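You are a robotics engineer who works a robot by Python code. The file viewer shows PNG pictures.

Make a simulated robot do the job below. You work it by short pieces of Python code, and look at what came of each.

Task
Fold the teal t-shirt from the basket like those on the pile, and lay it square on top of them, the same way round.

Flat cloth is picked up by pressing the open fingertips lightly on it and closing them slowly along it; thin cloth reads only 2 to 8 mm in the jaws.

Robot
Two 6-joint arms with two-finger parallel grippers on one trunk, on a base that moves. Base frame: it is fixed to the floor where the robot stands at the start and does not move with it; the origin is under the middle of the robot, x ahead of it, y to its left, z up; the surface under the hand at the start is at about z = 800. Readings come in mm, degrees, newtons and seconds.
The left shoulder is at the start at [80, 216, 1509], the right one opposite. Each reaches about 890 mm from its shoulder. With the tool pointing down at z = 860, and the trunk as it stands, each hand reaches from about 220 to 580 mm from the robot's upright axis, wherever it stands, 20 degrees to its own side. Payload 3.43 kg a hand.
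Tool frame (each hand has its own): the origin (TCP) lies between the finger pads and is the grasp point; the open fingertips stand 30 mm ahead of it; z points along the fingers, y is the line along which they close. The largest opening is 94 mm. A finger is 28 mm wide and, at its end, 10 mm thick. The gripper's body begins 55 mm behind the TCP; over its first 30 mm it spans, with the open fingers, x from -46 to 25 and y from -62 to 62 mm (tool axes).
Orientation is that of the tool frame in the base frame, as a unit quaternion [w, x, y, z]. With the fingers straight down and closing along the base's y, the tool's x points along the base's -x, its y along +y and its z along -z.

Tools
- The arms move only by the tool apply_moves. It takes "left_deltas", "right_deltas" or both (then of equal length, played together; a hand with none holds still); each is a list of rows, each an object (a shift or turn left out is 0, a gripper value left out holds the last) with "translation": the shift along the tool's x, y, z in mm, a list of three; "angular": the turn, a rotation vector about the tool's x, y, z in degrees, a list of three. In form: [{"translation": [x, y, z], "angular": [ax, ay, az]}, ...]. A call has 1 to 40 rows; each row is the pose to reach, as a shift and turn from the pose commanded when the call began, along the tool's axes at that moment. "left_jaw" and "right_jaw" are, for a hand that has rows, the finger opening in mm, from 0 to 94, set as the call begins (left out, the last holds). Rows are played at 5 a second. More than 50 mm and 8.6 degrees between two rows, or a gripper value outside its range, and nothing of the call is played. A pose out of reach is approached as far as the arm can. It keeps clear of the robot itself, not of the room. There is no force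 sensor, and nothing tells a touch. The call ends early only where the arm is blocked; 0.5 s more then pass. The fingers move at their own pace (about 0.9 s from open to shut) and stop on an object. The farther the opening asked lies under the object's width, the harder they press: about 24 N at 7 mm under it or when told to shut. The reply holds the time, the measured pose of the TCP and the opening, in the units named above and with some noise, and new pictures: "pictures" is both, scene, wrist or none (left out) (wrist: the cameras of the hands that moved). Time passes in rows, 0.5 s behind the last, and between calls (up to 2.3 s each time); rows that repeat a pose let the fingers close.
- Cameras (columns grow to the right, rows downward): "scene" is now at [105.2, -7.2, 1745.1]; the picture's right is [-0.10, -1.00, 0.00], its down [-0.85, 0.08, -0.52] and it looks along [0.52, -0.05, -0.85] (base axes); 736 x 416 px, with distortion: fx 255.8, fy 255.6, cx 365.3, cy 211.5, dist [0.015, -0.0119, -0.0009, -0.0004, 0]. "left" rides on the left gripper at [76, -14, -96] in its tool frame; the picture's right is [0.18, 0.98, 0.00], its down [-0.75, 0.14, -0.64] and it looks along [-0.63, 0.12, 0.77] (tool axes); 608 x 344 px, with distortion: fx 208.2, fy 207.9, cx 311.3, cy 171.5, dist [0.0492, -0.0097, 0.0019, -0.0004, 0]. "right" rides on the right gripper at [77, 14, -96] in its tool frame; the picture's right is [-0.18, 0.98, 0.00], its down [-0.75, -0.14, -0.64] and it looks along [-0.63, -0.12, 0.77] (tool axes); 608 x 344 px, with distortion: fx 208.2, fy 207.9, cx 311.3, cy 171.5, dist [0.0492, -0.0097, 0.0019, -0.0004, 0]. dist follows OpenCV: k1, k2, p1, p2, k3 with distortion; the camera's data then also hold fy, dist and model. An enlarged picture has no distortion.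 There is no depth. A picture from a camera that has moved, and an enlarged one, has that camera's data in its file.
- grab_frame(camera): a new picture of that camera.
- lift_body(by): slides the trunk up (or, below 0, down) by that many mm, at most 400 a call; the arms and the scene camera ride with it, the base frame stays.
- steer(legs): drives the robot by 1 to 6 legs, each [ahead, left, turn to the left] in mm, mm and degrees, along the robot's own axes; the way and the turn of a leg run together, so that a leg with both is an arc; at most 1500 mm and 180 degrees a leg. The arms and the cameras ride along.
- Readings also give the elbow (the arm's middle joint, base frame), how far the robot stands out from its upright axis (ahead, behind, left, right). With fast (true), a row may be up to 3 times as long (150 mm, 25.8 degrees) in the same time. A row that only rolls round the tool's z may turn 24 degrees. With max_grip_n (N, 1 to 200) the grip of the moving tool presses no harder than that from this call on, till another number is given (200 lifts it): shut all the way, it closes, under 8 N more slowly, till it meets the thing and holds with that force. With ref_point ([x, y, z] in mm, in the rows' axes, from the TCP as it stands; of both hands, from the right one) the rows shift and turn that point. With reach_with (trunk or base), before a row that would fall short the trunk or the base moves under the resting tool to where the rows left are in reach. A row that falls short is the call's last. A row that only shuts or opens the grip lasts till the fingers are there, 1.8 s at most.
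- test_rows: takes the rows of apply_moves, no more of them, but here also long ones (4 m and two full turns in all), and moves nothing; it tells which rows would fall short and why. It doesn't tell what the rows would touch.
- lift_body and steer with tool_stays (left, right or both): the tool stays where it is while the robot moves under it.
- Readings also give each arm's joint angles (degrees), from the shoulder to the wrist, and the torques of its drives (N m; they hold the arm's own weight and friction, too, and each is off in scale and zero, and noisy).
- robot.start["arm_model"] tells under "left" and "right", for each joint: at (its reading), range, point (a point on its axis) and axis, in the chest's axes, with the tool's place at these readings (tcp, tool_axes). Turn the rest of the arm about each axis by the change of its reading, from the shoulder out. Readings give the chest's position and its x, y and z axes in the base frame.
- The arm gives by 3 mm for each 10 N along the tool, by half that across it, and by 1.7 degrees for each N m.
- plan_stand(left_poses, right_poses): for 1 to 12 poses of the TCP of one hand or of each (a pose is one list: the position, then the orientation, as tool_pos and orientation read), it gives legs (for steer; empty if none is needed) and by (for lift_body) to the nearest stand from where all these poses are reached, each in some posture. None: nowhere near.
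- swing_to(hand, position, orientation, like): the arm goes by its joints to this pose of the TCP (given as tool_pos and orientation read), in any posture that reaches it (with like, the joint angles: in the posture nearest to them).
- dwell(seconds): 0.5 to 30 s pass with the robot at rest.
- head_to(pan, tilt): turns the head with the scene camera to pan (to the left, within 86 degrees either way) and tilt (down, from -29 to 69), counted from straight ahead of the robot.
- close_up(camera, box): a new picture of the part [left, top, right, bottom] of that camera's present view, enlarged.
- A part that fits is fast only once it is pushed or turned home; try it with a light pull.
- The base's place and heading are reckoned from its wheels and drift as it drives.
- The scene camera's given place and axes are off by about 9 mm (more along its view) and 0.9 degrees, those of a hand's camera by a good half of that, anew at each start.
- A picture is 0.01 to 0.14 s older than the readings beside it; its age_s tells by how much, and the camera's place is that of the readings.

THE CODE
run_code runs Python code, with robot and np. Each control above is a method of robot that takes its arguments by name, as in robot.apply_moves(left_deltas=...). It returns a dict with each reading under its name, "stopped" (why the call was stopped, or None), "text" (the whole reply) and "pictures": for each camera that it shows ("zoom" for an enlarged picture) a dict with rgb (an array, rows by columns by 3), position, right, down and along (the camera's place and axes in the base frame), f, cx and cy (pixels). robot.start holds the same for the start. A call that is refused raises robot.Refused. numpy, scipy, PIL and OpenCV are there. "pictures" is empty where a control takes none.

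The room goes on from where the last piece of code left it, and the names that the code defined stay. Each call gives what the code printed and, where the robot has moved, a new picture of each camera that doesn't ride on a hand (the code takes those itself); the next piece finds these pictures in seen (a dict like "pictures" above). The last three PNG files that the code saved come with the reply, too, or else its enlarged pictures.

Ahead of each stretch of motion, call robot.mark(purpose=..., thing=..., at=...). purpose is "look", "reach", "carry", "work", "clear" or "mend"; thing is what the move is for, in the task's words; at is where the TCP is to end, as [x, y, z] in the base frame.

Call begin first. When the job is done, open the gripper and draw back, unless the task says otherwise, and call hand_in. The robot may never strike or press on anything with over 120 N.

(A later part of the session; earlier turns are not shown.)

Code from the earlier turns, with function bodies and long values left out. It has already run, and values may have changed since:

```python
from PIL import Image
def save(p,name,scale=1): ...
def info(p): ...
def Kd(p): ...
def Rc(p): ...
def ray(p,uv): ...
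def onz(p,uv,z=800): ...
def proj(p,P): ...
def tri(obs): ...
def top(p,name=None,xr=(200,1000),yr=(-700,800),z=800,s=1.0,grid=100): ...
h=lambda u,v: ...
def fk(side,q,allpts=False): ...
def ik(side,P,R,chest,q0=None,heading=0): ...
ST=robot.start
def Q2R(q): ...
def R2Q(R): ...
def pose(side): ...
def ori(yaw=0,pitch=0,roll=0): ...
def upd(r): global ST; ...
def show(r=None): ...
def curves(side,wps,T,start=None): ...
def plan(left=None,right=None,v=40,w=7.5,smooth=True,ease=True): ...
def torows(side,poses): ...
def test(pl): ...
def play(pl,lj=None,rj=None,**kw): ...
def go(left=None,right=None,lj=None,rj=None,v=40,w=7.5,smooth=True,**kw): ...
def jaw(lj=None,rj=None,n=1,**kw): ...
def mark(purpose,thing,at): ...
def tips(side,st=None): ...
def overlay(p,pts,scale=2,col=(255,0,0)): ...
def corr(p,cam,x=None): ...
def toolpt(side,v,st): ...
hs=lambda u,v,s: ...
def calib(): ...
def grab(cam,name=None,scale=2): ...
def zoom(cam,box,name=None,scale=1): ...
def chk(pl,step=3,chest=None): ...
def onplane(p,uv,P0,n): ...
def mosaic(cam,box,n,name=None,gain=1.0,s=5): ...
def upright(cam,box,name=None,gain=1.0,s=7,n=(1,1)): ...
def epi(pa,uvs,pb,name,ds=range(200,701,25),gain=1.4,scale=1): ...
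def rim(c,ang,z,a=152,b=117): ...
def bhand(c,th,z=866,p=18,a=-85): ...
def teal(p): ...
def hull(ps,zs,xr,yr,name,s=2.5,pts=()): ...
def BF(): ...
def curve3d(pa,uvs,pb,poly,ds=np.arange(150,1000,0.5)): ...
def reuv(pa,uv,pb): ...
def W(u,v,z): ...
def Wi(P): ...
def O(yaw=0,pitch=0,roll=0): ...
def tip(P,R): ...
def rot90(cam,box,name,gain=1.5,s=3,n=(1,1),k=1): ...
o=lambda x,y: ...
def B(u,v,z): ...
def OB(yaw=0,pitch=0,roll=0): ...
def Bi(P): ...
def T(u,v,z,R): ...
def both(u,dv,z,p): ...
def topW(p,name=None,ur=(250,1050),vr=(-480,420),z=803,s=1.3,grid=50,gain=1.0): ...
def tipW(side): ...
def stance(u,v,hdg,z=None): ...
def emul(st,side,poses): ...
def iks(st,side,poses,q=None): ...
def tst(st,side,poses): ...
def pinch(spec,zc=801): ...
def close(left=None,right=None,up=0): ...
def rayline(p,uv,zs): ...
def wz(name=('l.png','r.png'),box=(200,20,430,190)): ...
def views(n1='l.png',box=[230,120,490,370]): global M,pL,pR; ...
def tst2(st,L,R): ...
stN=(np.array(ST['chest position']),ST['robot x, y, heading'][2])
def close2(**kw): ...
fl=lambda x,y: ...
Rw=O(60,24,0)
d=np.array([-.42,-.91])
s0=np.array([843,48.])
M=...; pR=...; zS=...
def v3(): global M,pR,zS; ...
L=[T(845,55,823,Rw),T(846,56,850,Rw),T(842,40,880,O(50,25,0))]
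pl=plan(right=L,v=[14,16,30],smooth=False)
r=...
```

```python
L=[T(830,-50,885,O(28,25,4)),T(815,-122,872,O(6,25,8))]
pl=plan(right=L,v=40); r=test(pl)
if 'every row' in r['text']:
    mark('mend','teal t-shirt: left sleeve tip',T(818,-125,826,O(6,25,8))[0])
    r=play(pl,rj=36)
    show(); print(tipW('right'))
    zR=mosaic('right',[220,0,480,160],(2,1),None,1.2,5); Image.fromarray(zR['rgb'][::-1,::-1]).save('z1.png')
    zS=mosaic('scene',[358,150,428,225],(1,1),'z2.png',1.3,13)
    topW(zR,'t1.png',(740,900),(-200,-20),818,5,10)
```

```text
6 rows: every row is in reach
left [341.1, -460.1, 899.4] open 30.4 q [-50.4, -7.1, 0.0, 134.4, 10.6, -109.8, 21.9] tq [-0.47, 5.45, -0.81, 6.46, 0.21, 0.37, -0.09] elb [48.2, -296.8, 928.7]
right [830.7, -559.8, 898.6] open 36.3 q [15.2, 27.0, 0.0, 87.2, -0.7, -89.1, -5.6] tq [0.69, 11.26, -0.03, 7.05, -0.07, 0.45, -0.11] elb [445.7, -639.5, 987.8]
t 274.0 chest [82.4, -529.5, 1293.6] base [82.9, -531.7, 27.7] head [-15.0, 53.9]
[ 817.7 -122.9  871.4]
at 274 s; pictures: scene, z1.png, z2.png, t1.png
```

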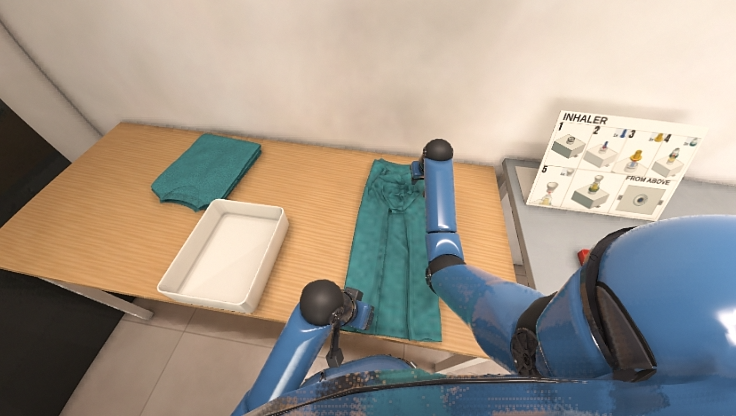

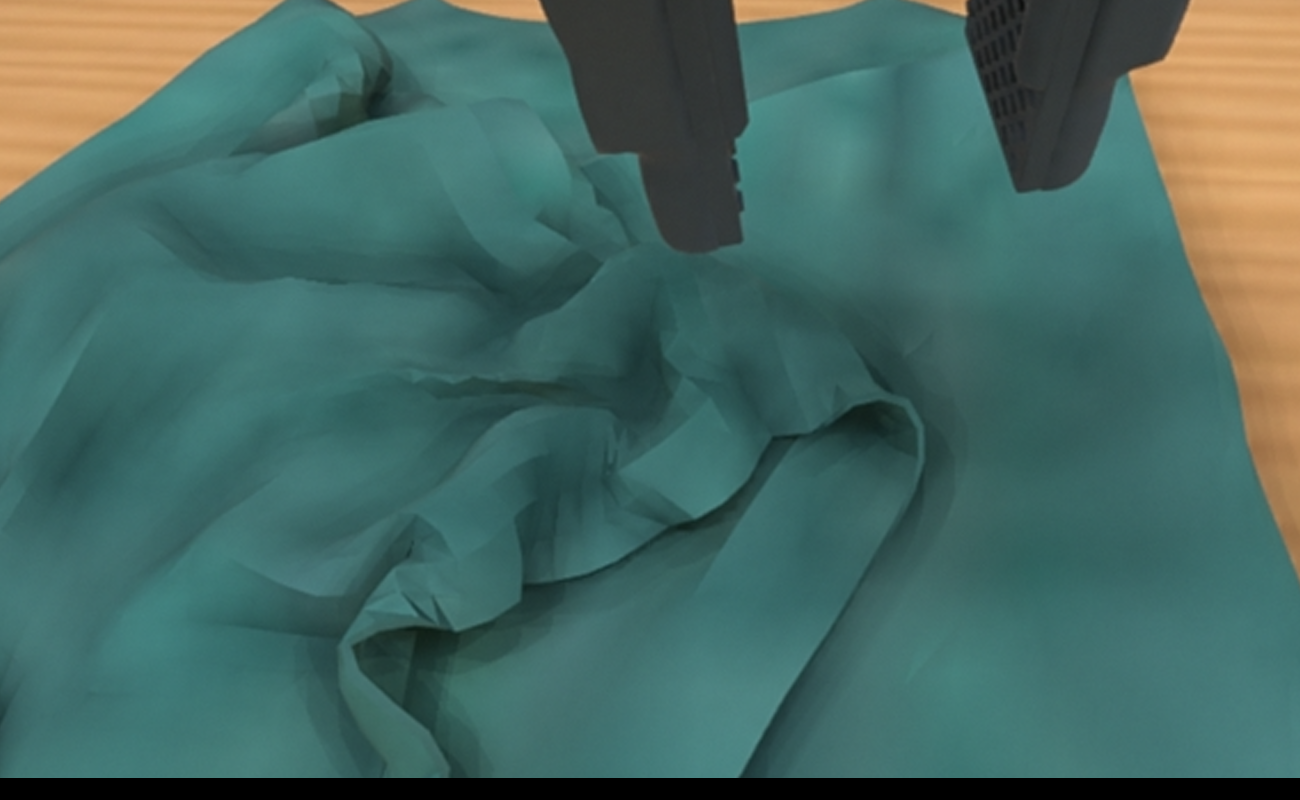

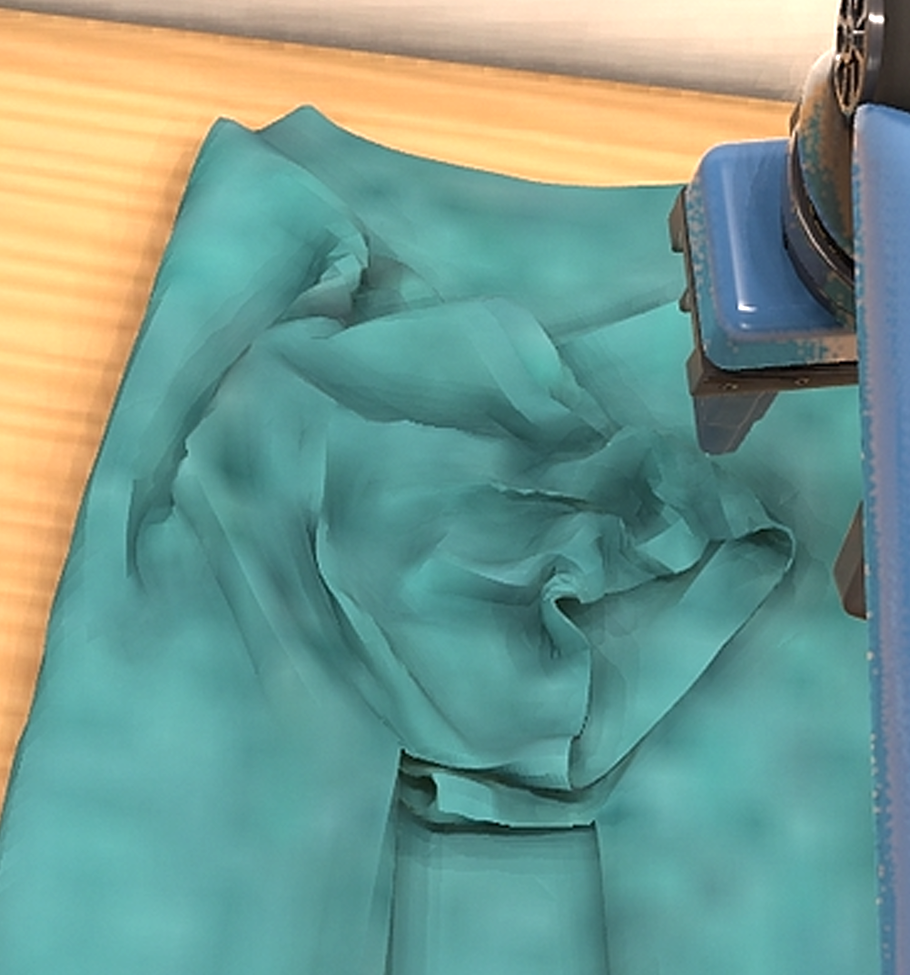

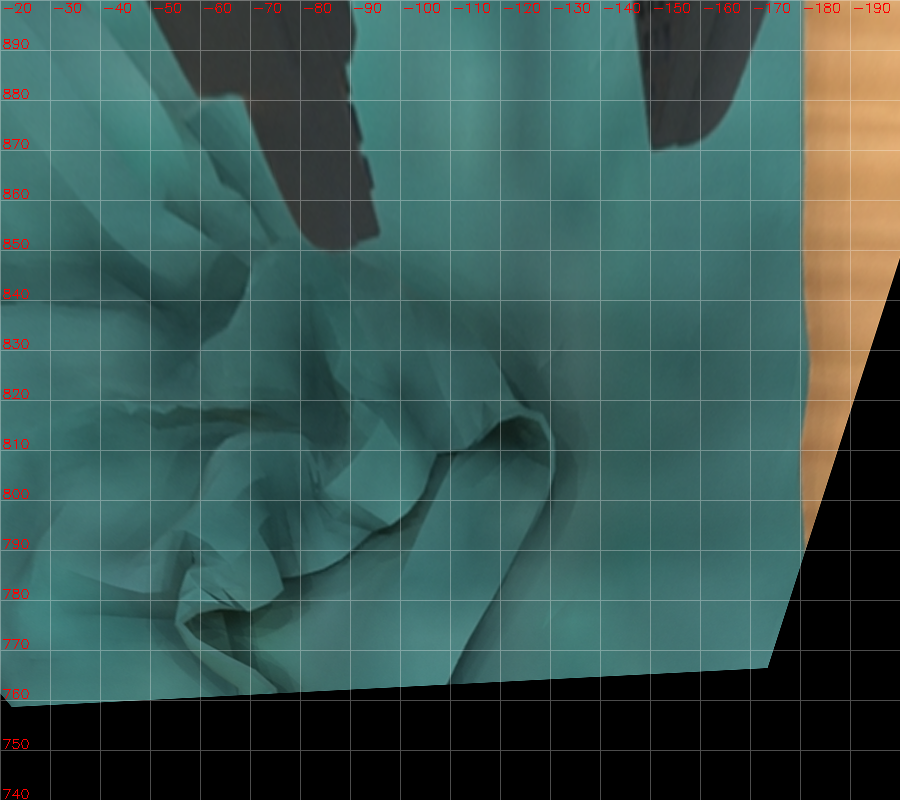

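```python
H_,W_=zR['rgb'].shape[:2]
fl=lambda x,y:(W_-1-x,H_-1-y)
for a,b in [((770,525),(885,396)),((793,545),(922,440)),((790,495),(925,335)),((712,540),(775,437)),((680,517),(712,400)),((540,600),(338,650)),((672,572),(695,520)),((490,485),(400,372)),((650,428),(680,245))]:
    X,e=tri([(zS,a),(zR,fl(*b))]); print(a,Wi(X).round(1),e)
```

```text
(770, 525) [ 823.7 -124.5  810.8] [0.3, 0.3]
(793, 545) [ 811.1 -130.5  816.7] [0.3, 0.3]
(790, 495) [ 843.2 -131.1  804.1] [0.9, 0.9]
(712, 540) [ 810.8 -107.5  815.7] [0.3, 0.3]
(680, 517) [813.  -97.4 821. ] [0.1, 0.1]
(540, 600) [769.7 -60.  827.3] [0.3, 0.3]
(672, 572) [797.7 -97.1 814.1] [0.1, 0.1]
(490, 485) [819.2 -42.8 817.7] [0.3, 0.3]
(650, 428) [841.5 -86.6 826.4] [0.6, 0.6]
at 274 s; pictures: none, as the robot has not moved
```

```python
Rp=O(42,22,0)
L=[T(826,-104,845,O(34,23,2)),T(829,-102,821,Rp)]
pl=plan(right=L,v=[25,12]); r=test(pl)
if 'every row' in r['text']:
    r=play(pl)
    show(); print(tipW('right'))
    wz((None,'r.png'),(230,50,410,180))
```

```text
7 rows: every row is in reach
left [341.1, -460.1, 899.4] open 30.4 q [-50.4, -7.1, 0.0, 134.4, 10.6, -109.8, 21.9] tq [-0.3, 5.67, -0.75, 6.56, 0.23, 0.35, -0.09] elb [48.2, -296.8, 928.7]
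right [843.0, -544.4, 846.9] open 36.3 q [18.5, 32.4, 0.0, 69.7, 13.1, -84.4, -36.6] tq [-0.06, 11.66, 0.01, 6.87, 0.19, 0.48, -0.06] elb [479.8, -647.2, 1006.9]
t 275.9 chest [82.5, -529.5, 1293.6] base [82.9, -531.7, 27.6] head [-15.0, 53.9]
[ 826.7 -102.3  819.1]
at 276 s; pictures: scene, r.png
```

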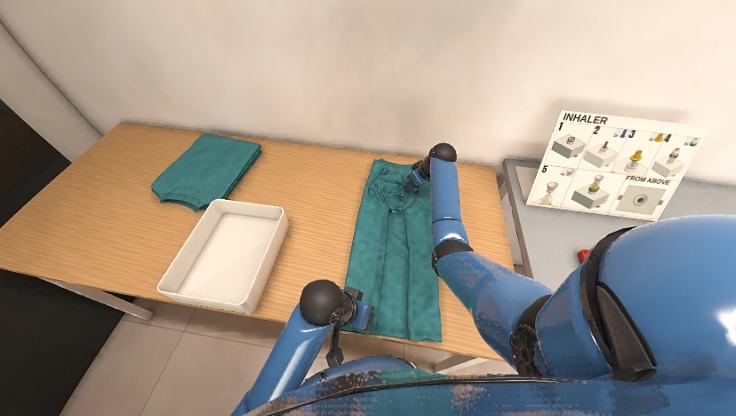

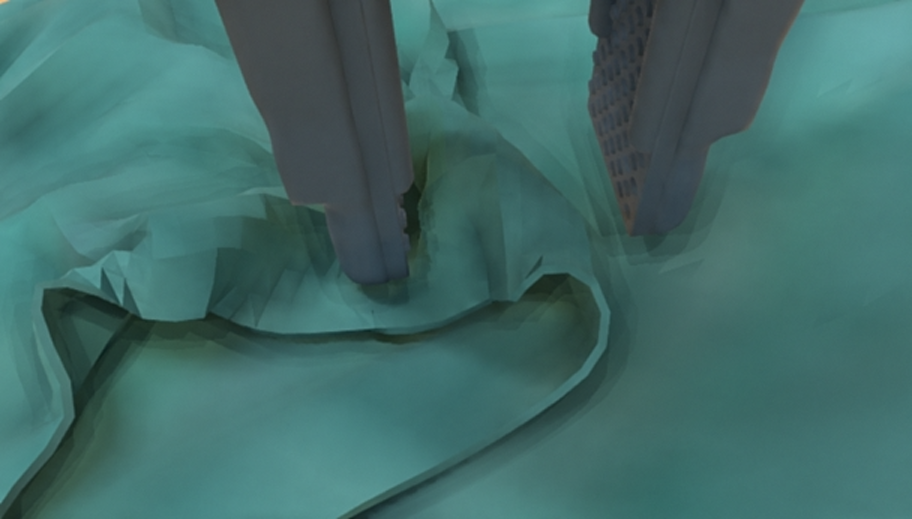

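```python
r=close2(right=(0,1.5))
print(ST['right_opening'] if 'right_opening' in ST else '')
show()
L=[T(828,-100,835,Rp),T(829,-90,868,O(34,24,0))]
pl=plan(right=L,v=[12,22])
mark('mend','teal t-shirt: re-lay left flap',T(828,100,990,Rp)[0])
r=play(pl)
show(); print(tipW('right'))
v3()
```

```text
2.7
left [341.1, -460.1, 899.4] open 30.4 q [-50.4, -7.1, 0.0, 134.5, 10.6, -109.8, 21.9] tq [-0.42, 5.56, -0.93, 6.51, 0.22, 0.34, -0.08] elb [48.2, -296.8, 928.7]
right [844.8, -542.9, 848.1] open 2.7 q [18.5, 32.3, 0.0, 69.9, 13.0, -84.6, -36.6] tq [-0.47, 11.74, 0.01, 7.13, 0.26, 0.32, 0.0] elb [479.8, -647.2, 1006.9]
t 277.0 chest [82.5, -529.5, 1293.6] base [82.9, -531.7, 27.7] head [-15.0, 53.9]
left [341.1, -460.0, 899.4] open 30.4 q [-50.4, -7.1, 0.0, 134.4, 10.6, -109.8, 21.9] tq [-0.41, 5.51, -0.83, 6.66, 0.2, 0.35, -0.1] elb [48.2, -296.8, 928.7]
right [840.9, -533.0, 898.2] open 2.7 q [16.7, 31.5, 0.0, 79.7, 10.7, -89.5, -25.0] tq [-0.32, 11.47, 0.02, 6.77, 0.27, 0.39, -0.05] elb [473.5, -642.6, 1005.2]
t 278.2 chest [82.4, -529.5, 1293.6] base [82.9, -531.7, 27.7] head [-15.0, 53.9]
[827.3 -91.5 870.8]
at 279 s; pictures: scene, r.png, z2.png, t1.png
```

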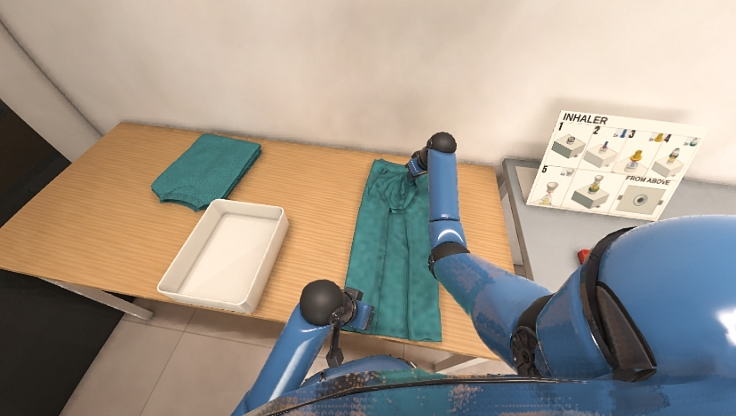

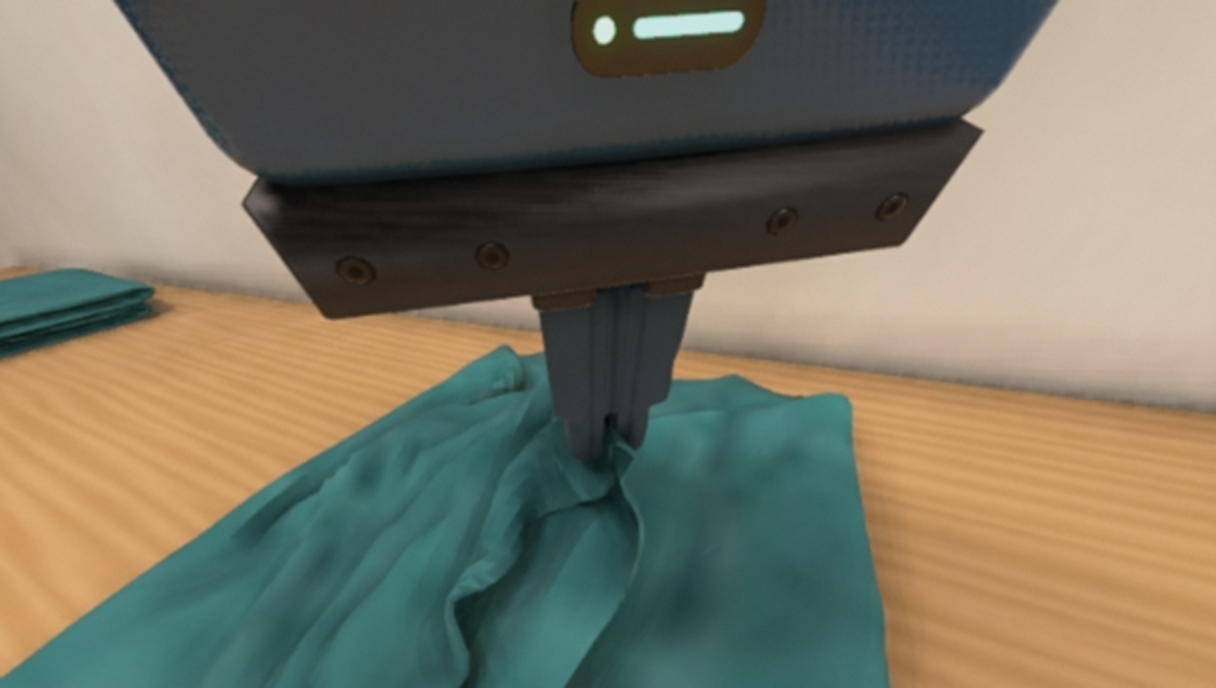

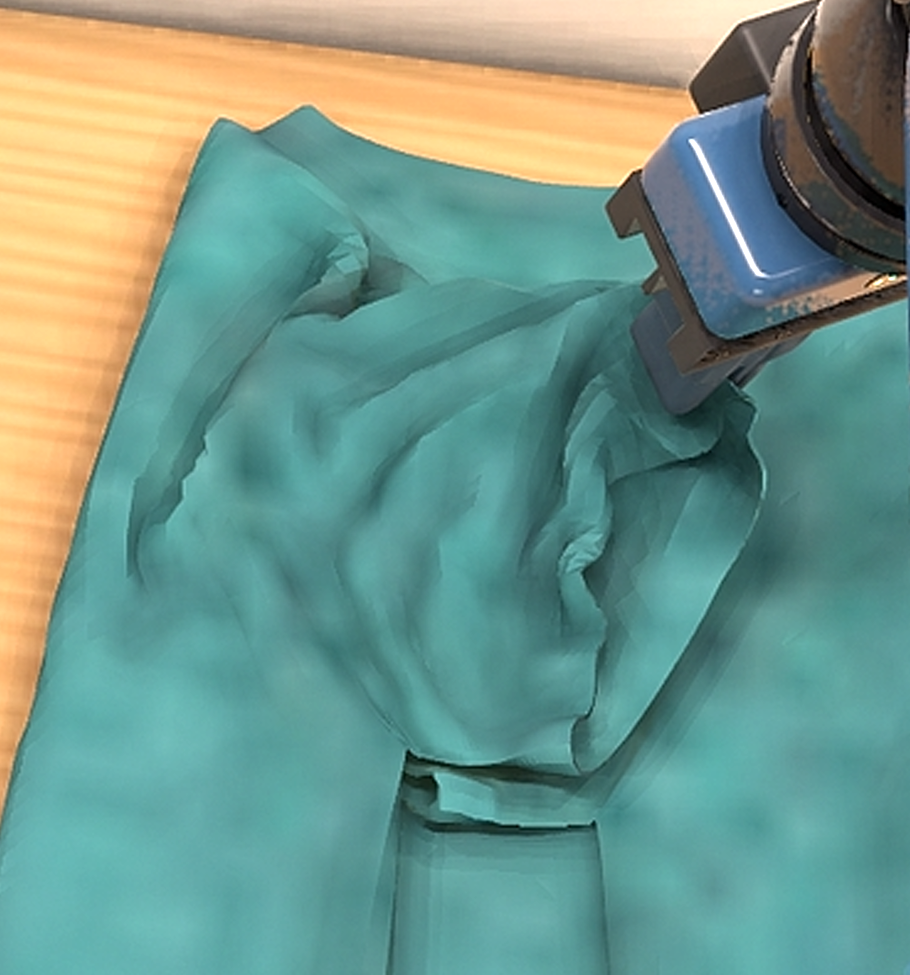

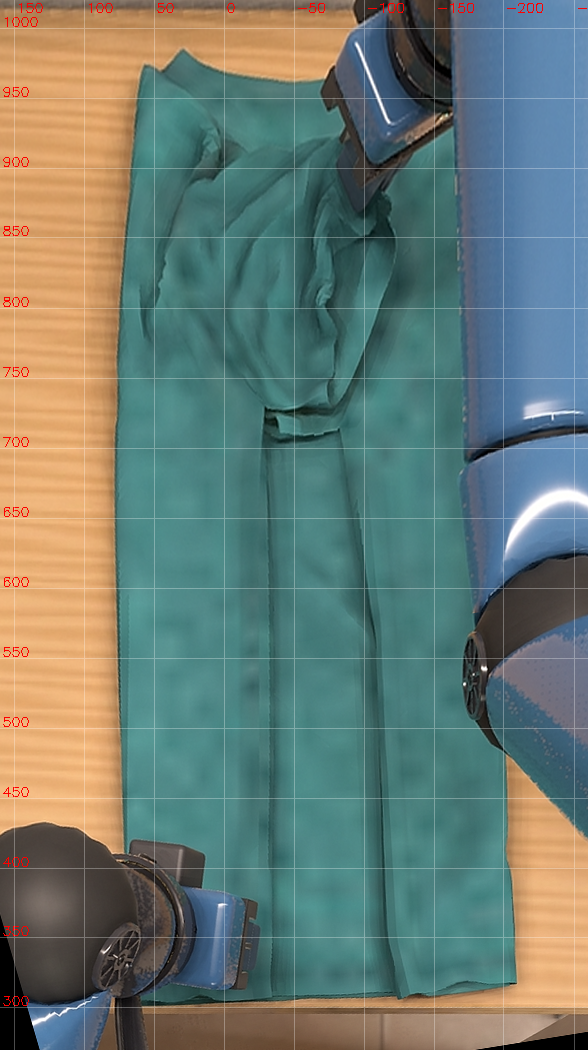

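```python
Rb=O(-55,15,48)
L=[T(321,4,830,Rb),T(319,5,814,Rb),T(319,5,813,Rb),T(319,5,813,Rb)]
R_=[T(828,-62,925,O(26,26,0)),T(826,-5,975,O(20,29,0)),T(824,55,1000,O(16,31,0)),T(823,112,1003,O(14,32,0))]
pl=plan(left=L,right=R_,v=34); r=test(pl)
if 'every row' in r['text']:
    r=play(pl)
    show(); print(tipW('left'),tipW('right'))
    v3(); wz(('l.png',None))
```

```text
9 rows: every row is in reach
left [332.4, -458.5, 842.0] open 30.4 q [-52.8, -10.7, 0.0, 127.4, 6.9, -102.9, 24.2] tq [-0.35, 4.76, -0.85, 6.98, 0.21, 0.22, -0.1] elb [26.4, -289.7, 930.9]
right [816.4, -325.9, 1027.0] open 2.7 q [-7.6, 43.7, 0.0, 79.7, -8.9, -92.6, 14.4] tq [0.06, 13.71, 0.14, 6.93, -0.09, 0.75, -0.05] elb [481.4, -526.1, 1056.9]
t 281.0 chest [82.5, -529.5, 1293.6] base [82.9, -531.7, 27.6] head [-15.0, 53.9]
[319.4   4.1 813.1] [ 822.1  113.8 1001.5]
at 282 s; pictures: scene, z2.png, t1.png, l.png
```

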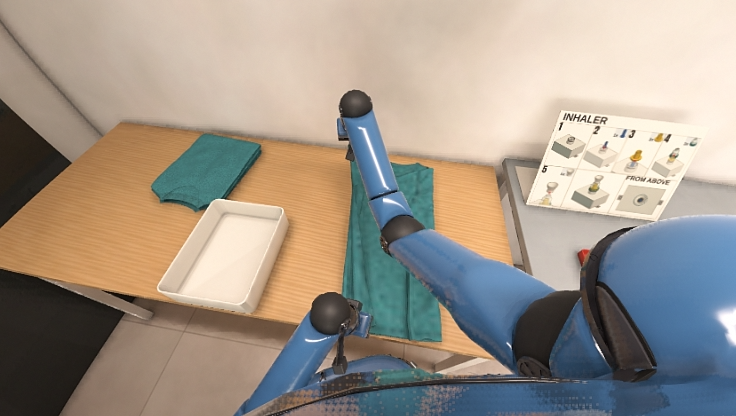

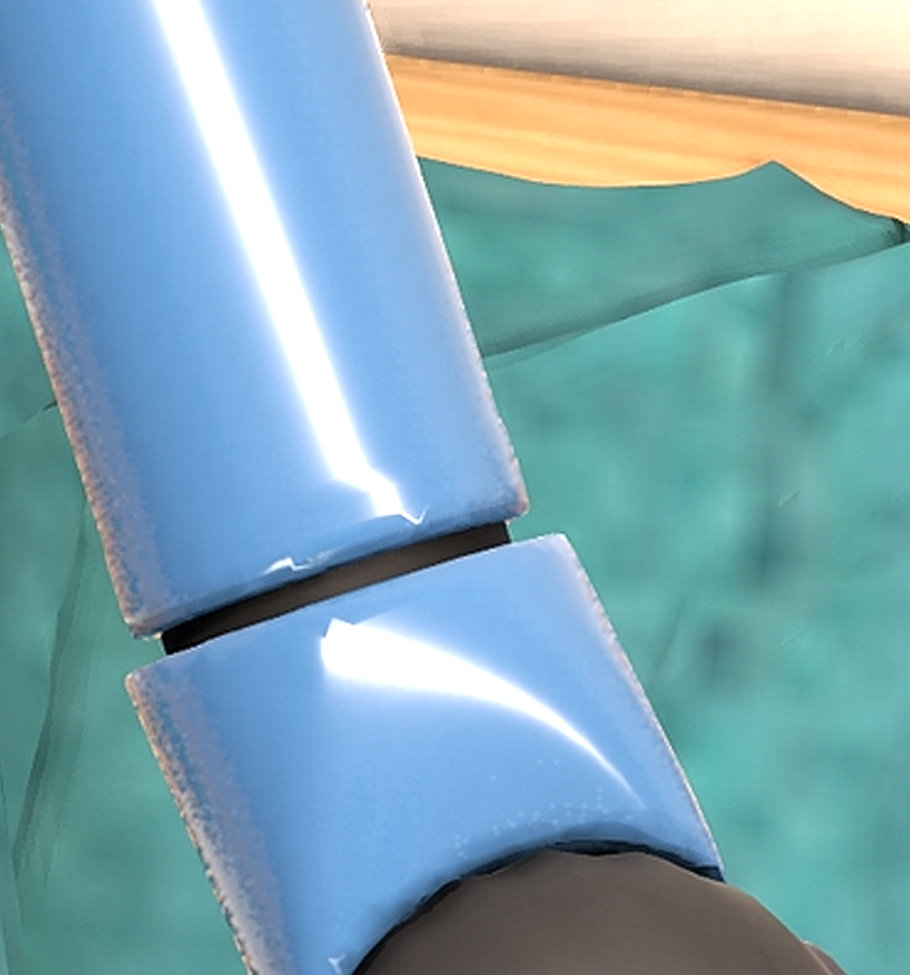

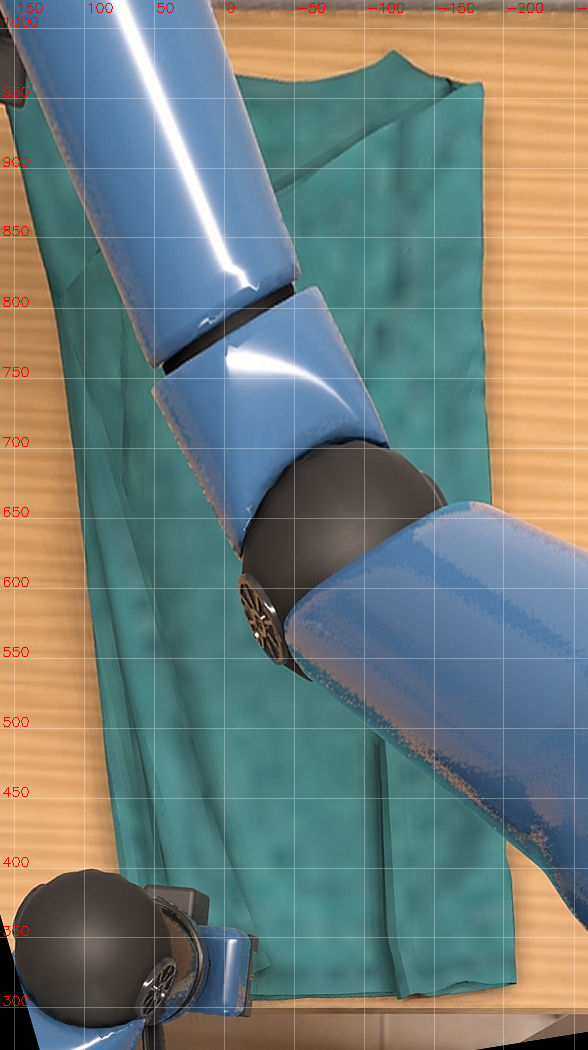

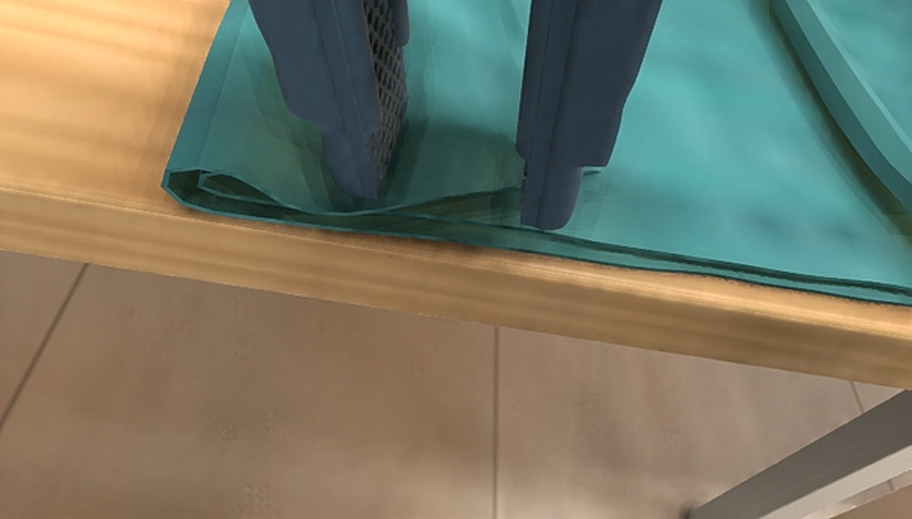

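```python
R_=[T(822,35,990,O(12,30,4)),T(822,-28,955,O(10,29,10)),T(822,-70,900,O(8,27,16)),T(822,-96,842,O(6,25,22))]
pl=plan(right=R_,v=32); r=test(pl)
if 'every row' in r['text']:
    mark('work','teal t-shirt: fold left side to the back',R_[-1][0])
    r=play(pl)
    show(); print(tipW('left'),tipW('right'))
    v3()
```

```text
10 rows: every row is in reach
left [332.2, -458.5, 842.0] open 30.4 q [-52.8, -10.7, 0.0, 127.4, 6.9, -102.9, 24.2] tq [-0.36, 4.87, -0.78, 6.75, 0.17, 0.27, -0.1] elb [26.4, -289.7, 930.9]
right [833.4, -532.5, 866.5] open 2.7 q [12.2, 27.3, 0.0, 80.9, -2.5, -83.1, -16.6] tq [-0.03, 10.94, 0.04, 7.22, -0.04, 0.51, -0.07] elb [447.4, -629.3, 989.9]
t 284.4 chest [82.2, -529.5, 1293.6] base [82.9, -531.7, 27.7] head [-15.0, 53.9]
[319.2   4.1 813.1] [822.4 -96.1 839.4]
at 284 s; pictures: scene, r.png, z2.png, t1.png
```

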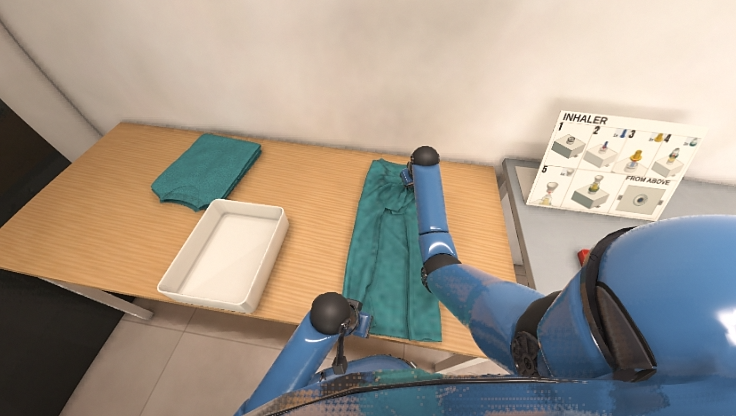

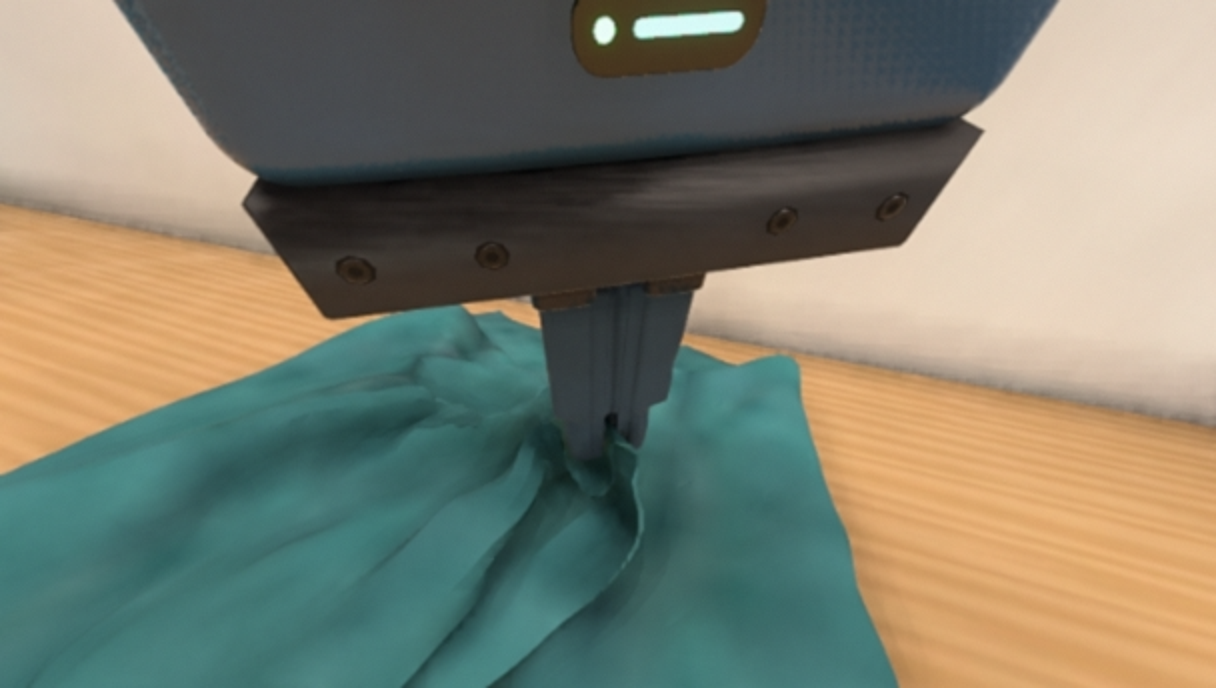

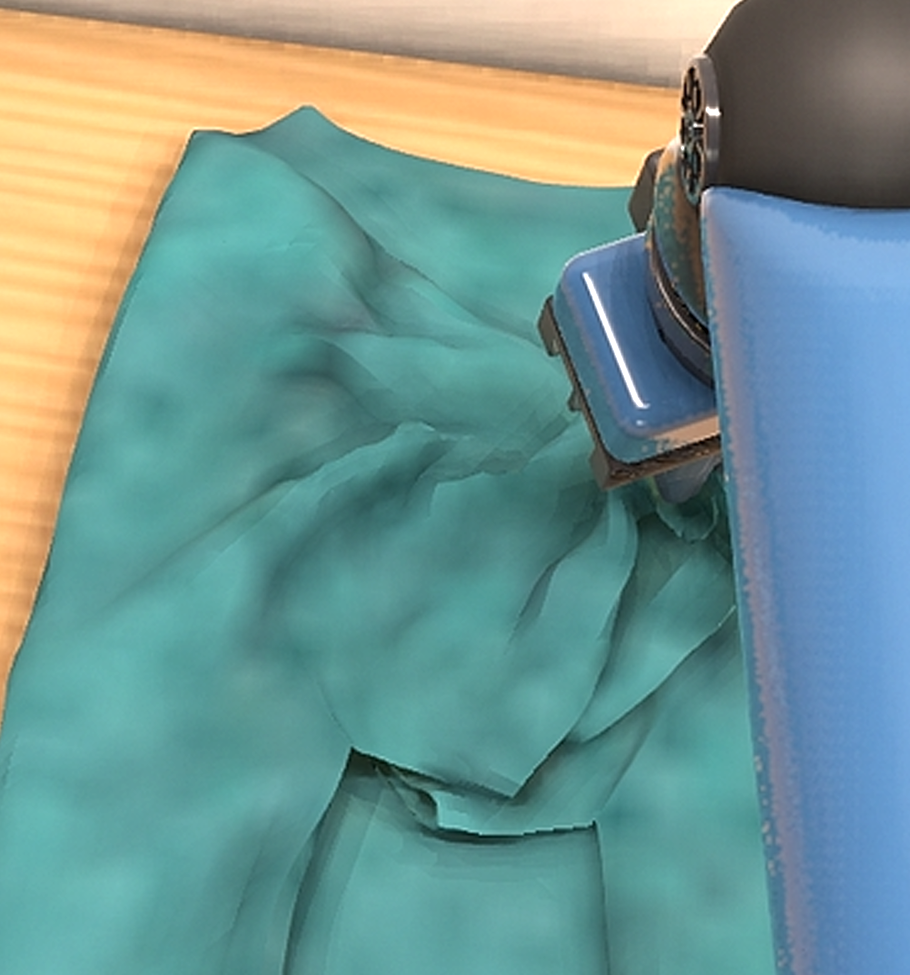

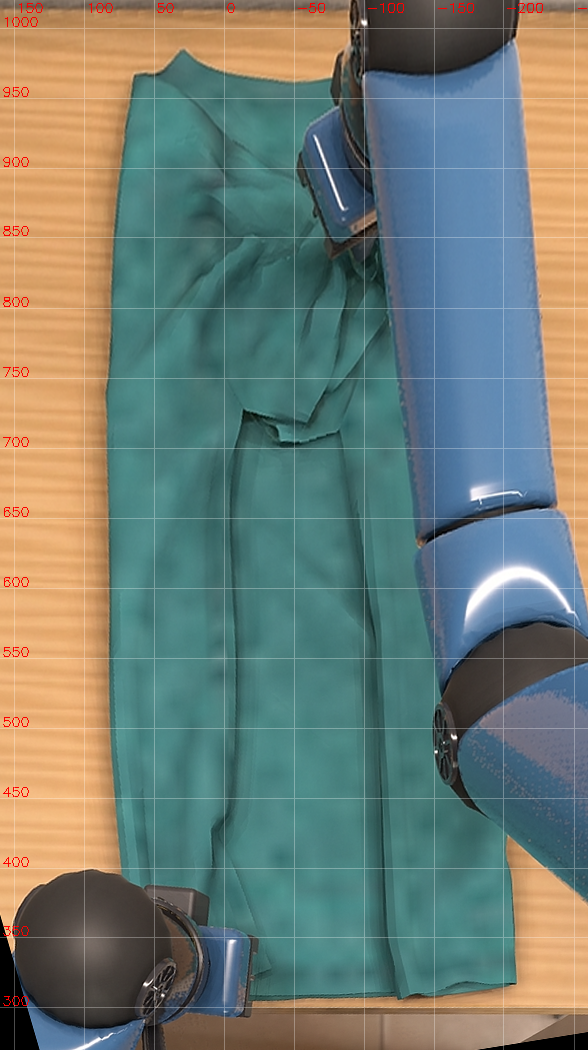

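```python
Ra=O(6,25,22); Rb=O(-55,15,48)
mark('clear','teal t-shirt: left flap',T(850,-60,885,Ra)[0])
rows={'right':[T(823,-97,832,Ra),T(823,-97,828,Ra),T(823,-97,828,Ra),T(823,-97,834,Ra),T(826,-95,852,Ra),T(836,-84,872,O(8,27,18)),T(852,-62,885,O(11,29,12)),T(868,-38,888,O(14,32,6)),T(876,-25,888,O(16,34,3))],
      'left':[T(319,5,813,Rb)]*2+[T(319,5,818,Rb),T(320,6,832,Rb),T(323,10,850,O(-56,17,48)),T(327,16,864,O(-57,19,48)),T(331,24,874,O(-57,20,48)),T(334,30,878,O(-57,21,48)),T(335,33,879,O(-57,21,48))]}
r=test(rows)
if 'every row' in r['text']:
    r=play(rows,rj=30)
    show(); print(tipW('left'),tipW('right'))
    v3(); wz(('l.png',None),(160,20,460,200))
```

```text
9 rows: every row is in reach
left [342.7, -426.2, 907.0] open 30.4 q [-42.7, -8.4, 0.0, 137.0, 13.7, -111.4, 16.9] tq [-0.85, 4.85, -0.92, 6.26, 0.16, 0.42, -0.06] elb [39.6, -296.8, 929.3]
right [881.8, -461.5, 913.3] open 29.7 q [8.4, 35.0, 0.0, 73.6, 0.9, -74.9, -4.0] tq [-0.45, 12.44, -0.17, 7.92, 0.04, 0.72, -0.01] elb [480.2, -603.1, 1019.7]
t 286.7 chest [82.4, -529.7, 1293.6] base [82.9, -531.7, 27.6] head [-15.0, 53.9]
[333.1  33.1 879. ] [878.8 -24.9 888.4]
at 287 s; pictures: scene, z2.png, t1.png, l.png
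```

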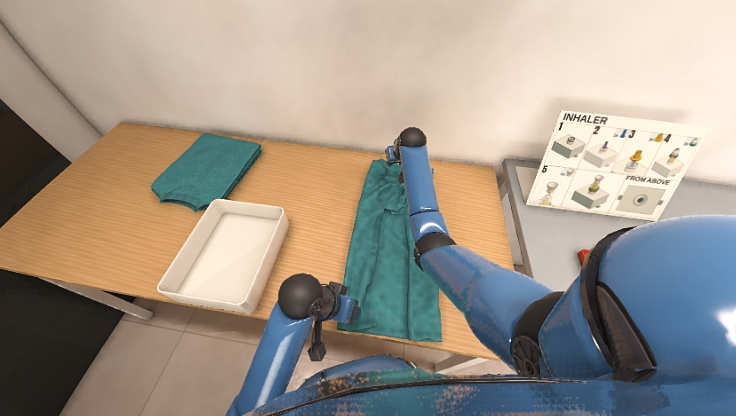

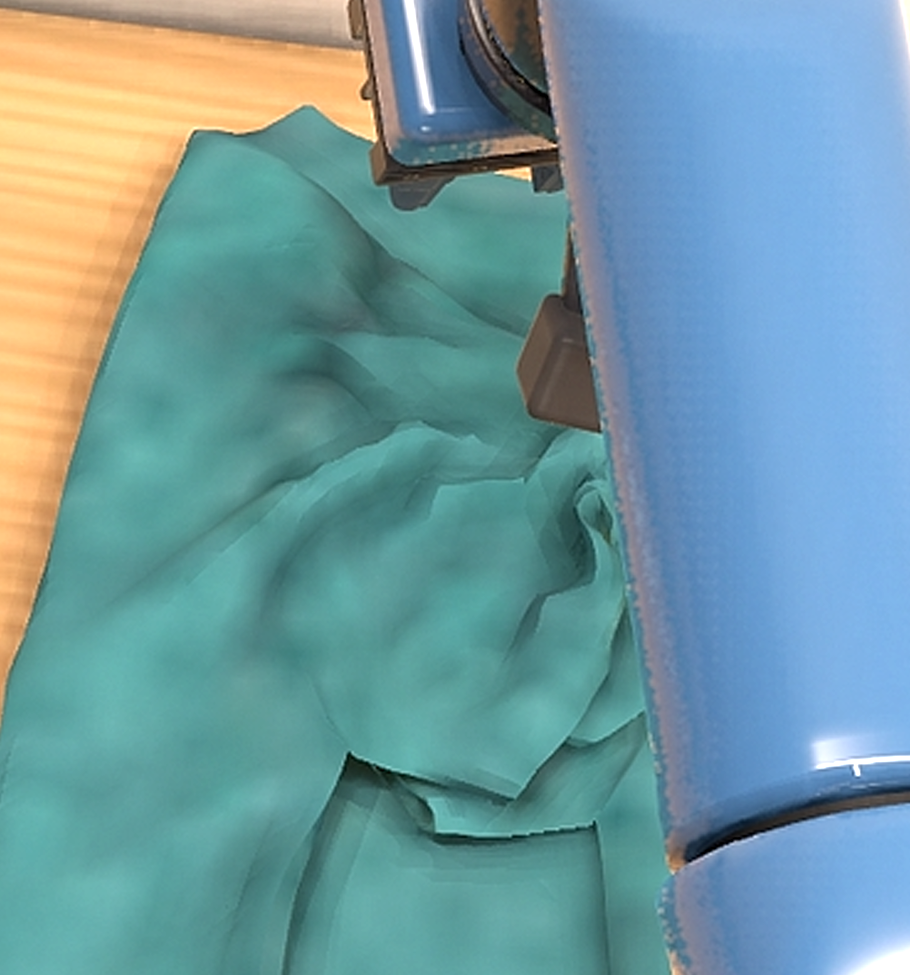

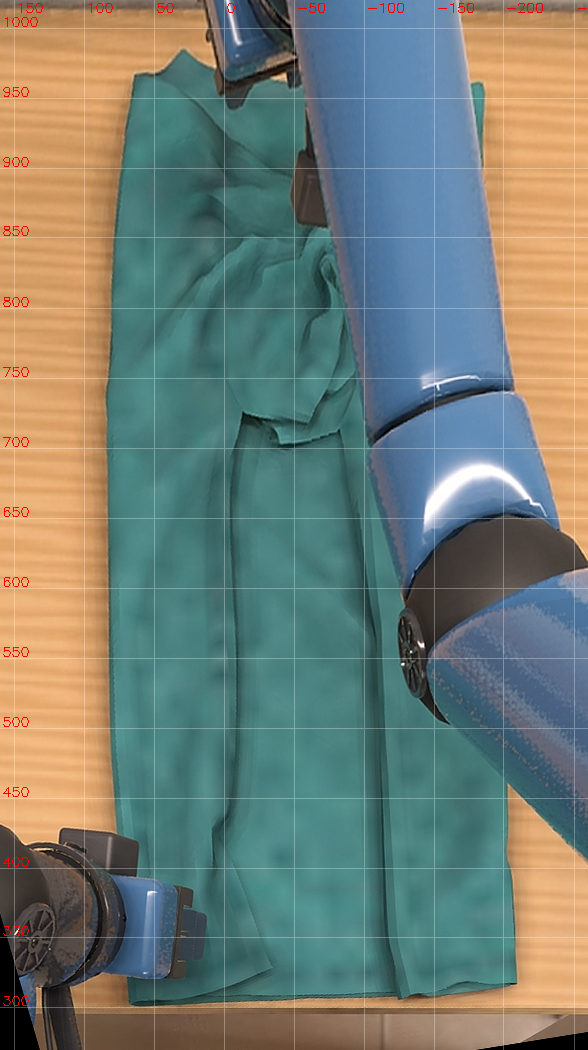

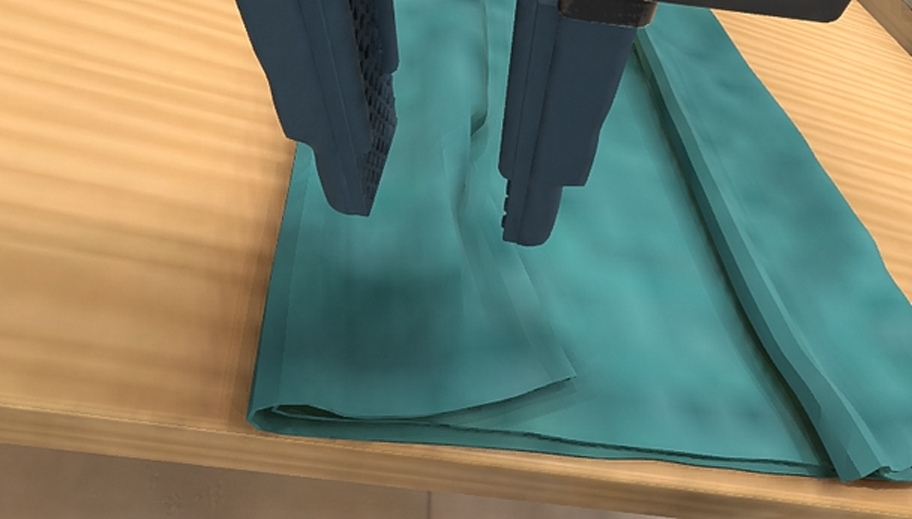

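```python
Rs=O(20,39,0)
L=[T(925,8,850,Rs),T(944,20,823,Rs),T(947,60,822,Rs),T(940,58,850,Rs),T(915,40,885,O(18,38,0))]
iks(stN,'right',L); print(tst(stN,'right',L))
zR=mosaic('right',[260,30,480,170],(2,1),None,1.2,5); Image.fromarray(zR['rgb'][::-1,::-1]).save('z1.png')
topW(zR,'t1.png',(850,1010),(-60,120),812,5,10)
```

```text
right [925.   8. 850.] [  7.5  41.7   0.   52.3   2.8 -55.1  -4.5] 0.0 elbow [ 479. -132. 1047.]
right [944.  20. 823.] [  6.9  49.8   0.   32.    2.9 -42.9  -4.5] 0.0 elbow [ 509. -120. 1088.]
right [947.  60. 822.] [  3.5  59.2   0.   12.5  -0.4 -32.2   0.5] 4.3 elbow [ 532.  -93. 1140.]
right [940.  58. 850.] [  3.4  50.7   0.   35.1  -0.3 -46.8   0.5] 0.0 elbow [ 506. -102. 1093.]
right [915.  40. 885.] [  3.7  42.6   0.   57.4  -1.4 -62.    2.3] 0.0 elbow [ 477. -114. 1052.]
every row is in reach
at 287 s; pictures: scene, z1.png, t1.png
```

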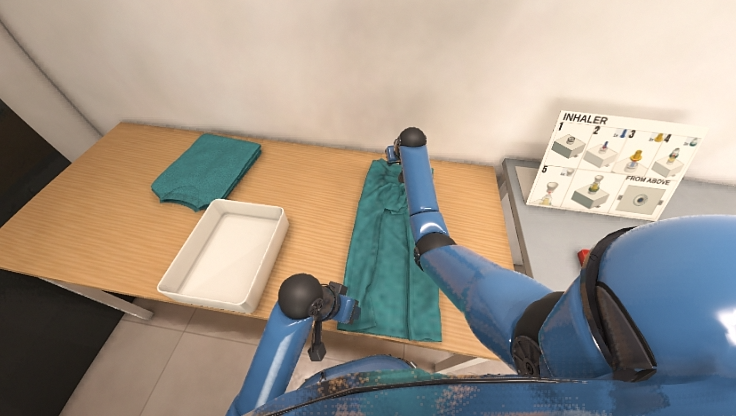

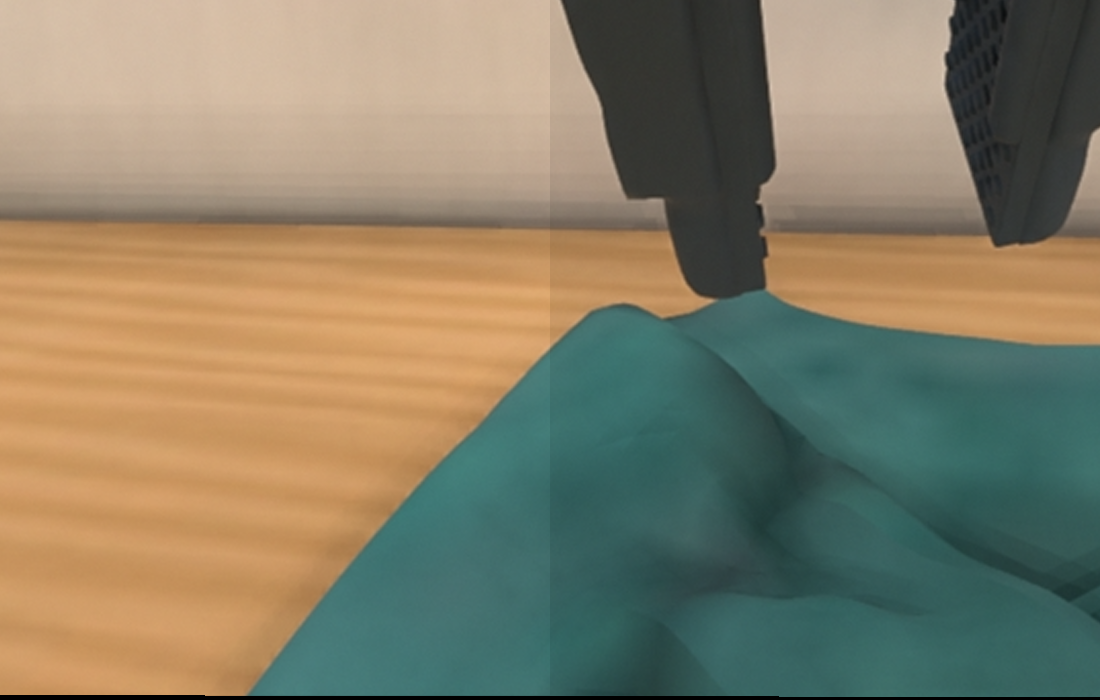

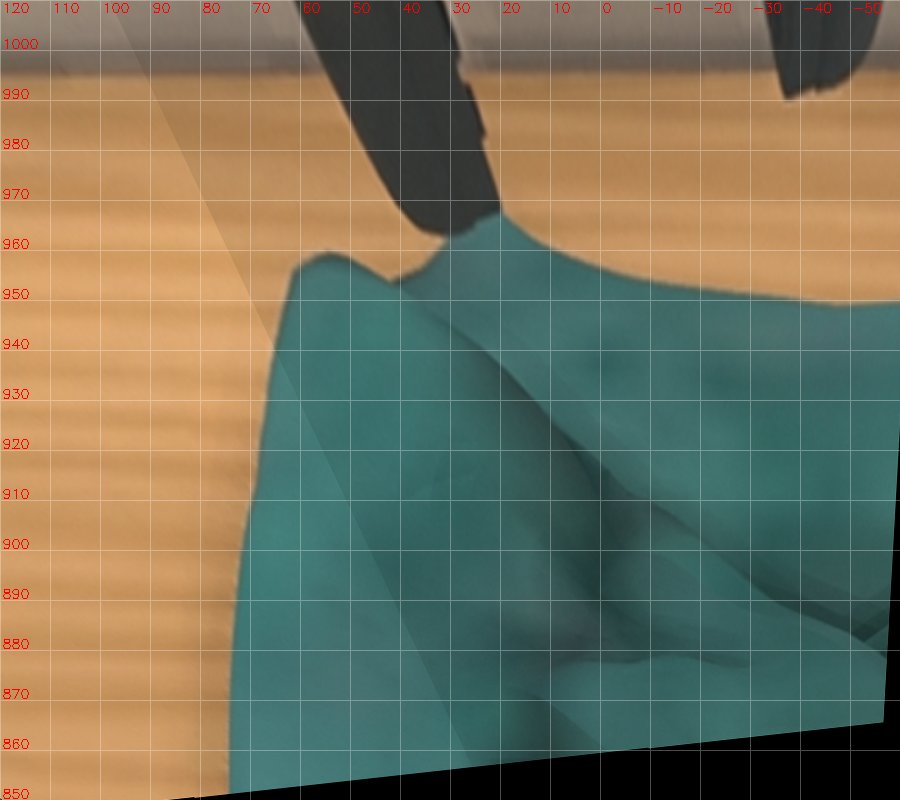

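```python
Rs=O(18,43,0)
L=[T(922,10,852,Rs),T(935,24,823,Rs),T(938,60,821,Rs),T(932,59,848,Rs),T(905,40,880,O(16,40,0))]
pl=plan(right=L,v=[35,16,11,16,35],smooth=False); r=test(pl)
if 'every row' in r['text']:
    mark('work','teal t-shirt: square left shoulder corner',L[2][0])
    r=play(pl,rj=14)
    show(); print(tipW('right'))
    zR=mosaic('right',[240,30,480,170],(2,1),None,1.2,5); Image.fromarray(zR['rgb'][::-1,::-1]).save('z1.png')
    topW(zR,'t2.png',(850,1010),(-60,120),812,5,10)
    M=mosaic('scene',[310,140,470,360],(1,2),None,1.1,5); topW(M,'t1.png',(270,1020),(-260,160),804,1.4)
```

```text
12 rows: every row is in reach
left [342.9, -426.1, 906.8] open 30.4 q [-42.8, -8.4, 0.0, 137.0, 13.6, -111.4, 17.0] tq [-0.51, 4.88, -0.91, 6.59, 0.24, 0.34, -0.1] elb [39.6, -296.8, 929.3]
right [900.2, -399.2, 903.5] open 13.6 q [2.7, 38.8, 0.0, 62.6, -3.7, -61.5, 5.5] tq [-0.46, 13.24, -0.01, 7.08, -0.09, 0.81, 0.0] elb [484.0, -576.8, 1035.9]
t 289.6 chest [82.8, -529.3, 1293.6] base [82.9, -531.7, 27.7] head [-15.0, 53.9]
[904.   36.4 880.5]
at 290 s; pictures: scene, z1.png, t2.png, t1.png
```

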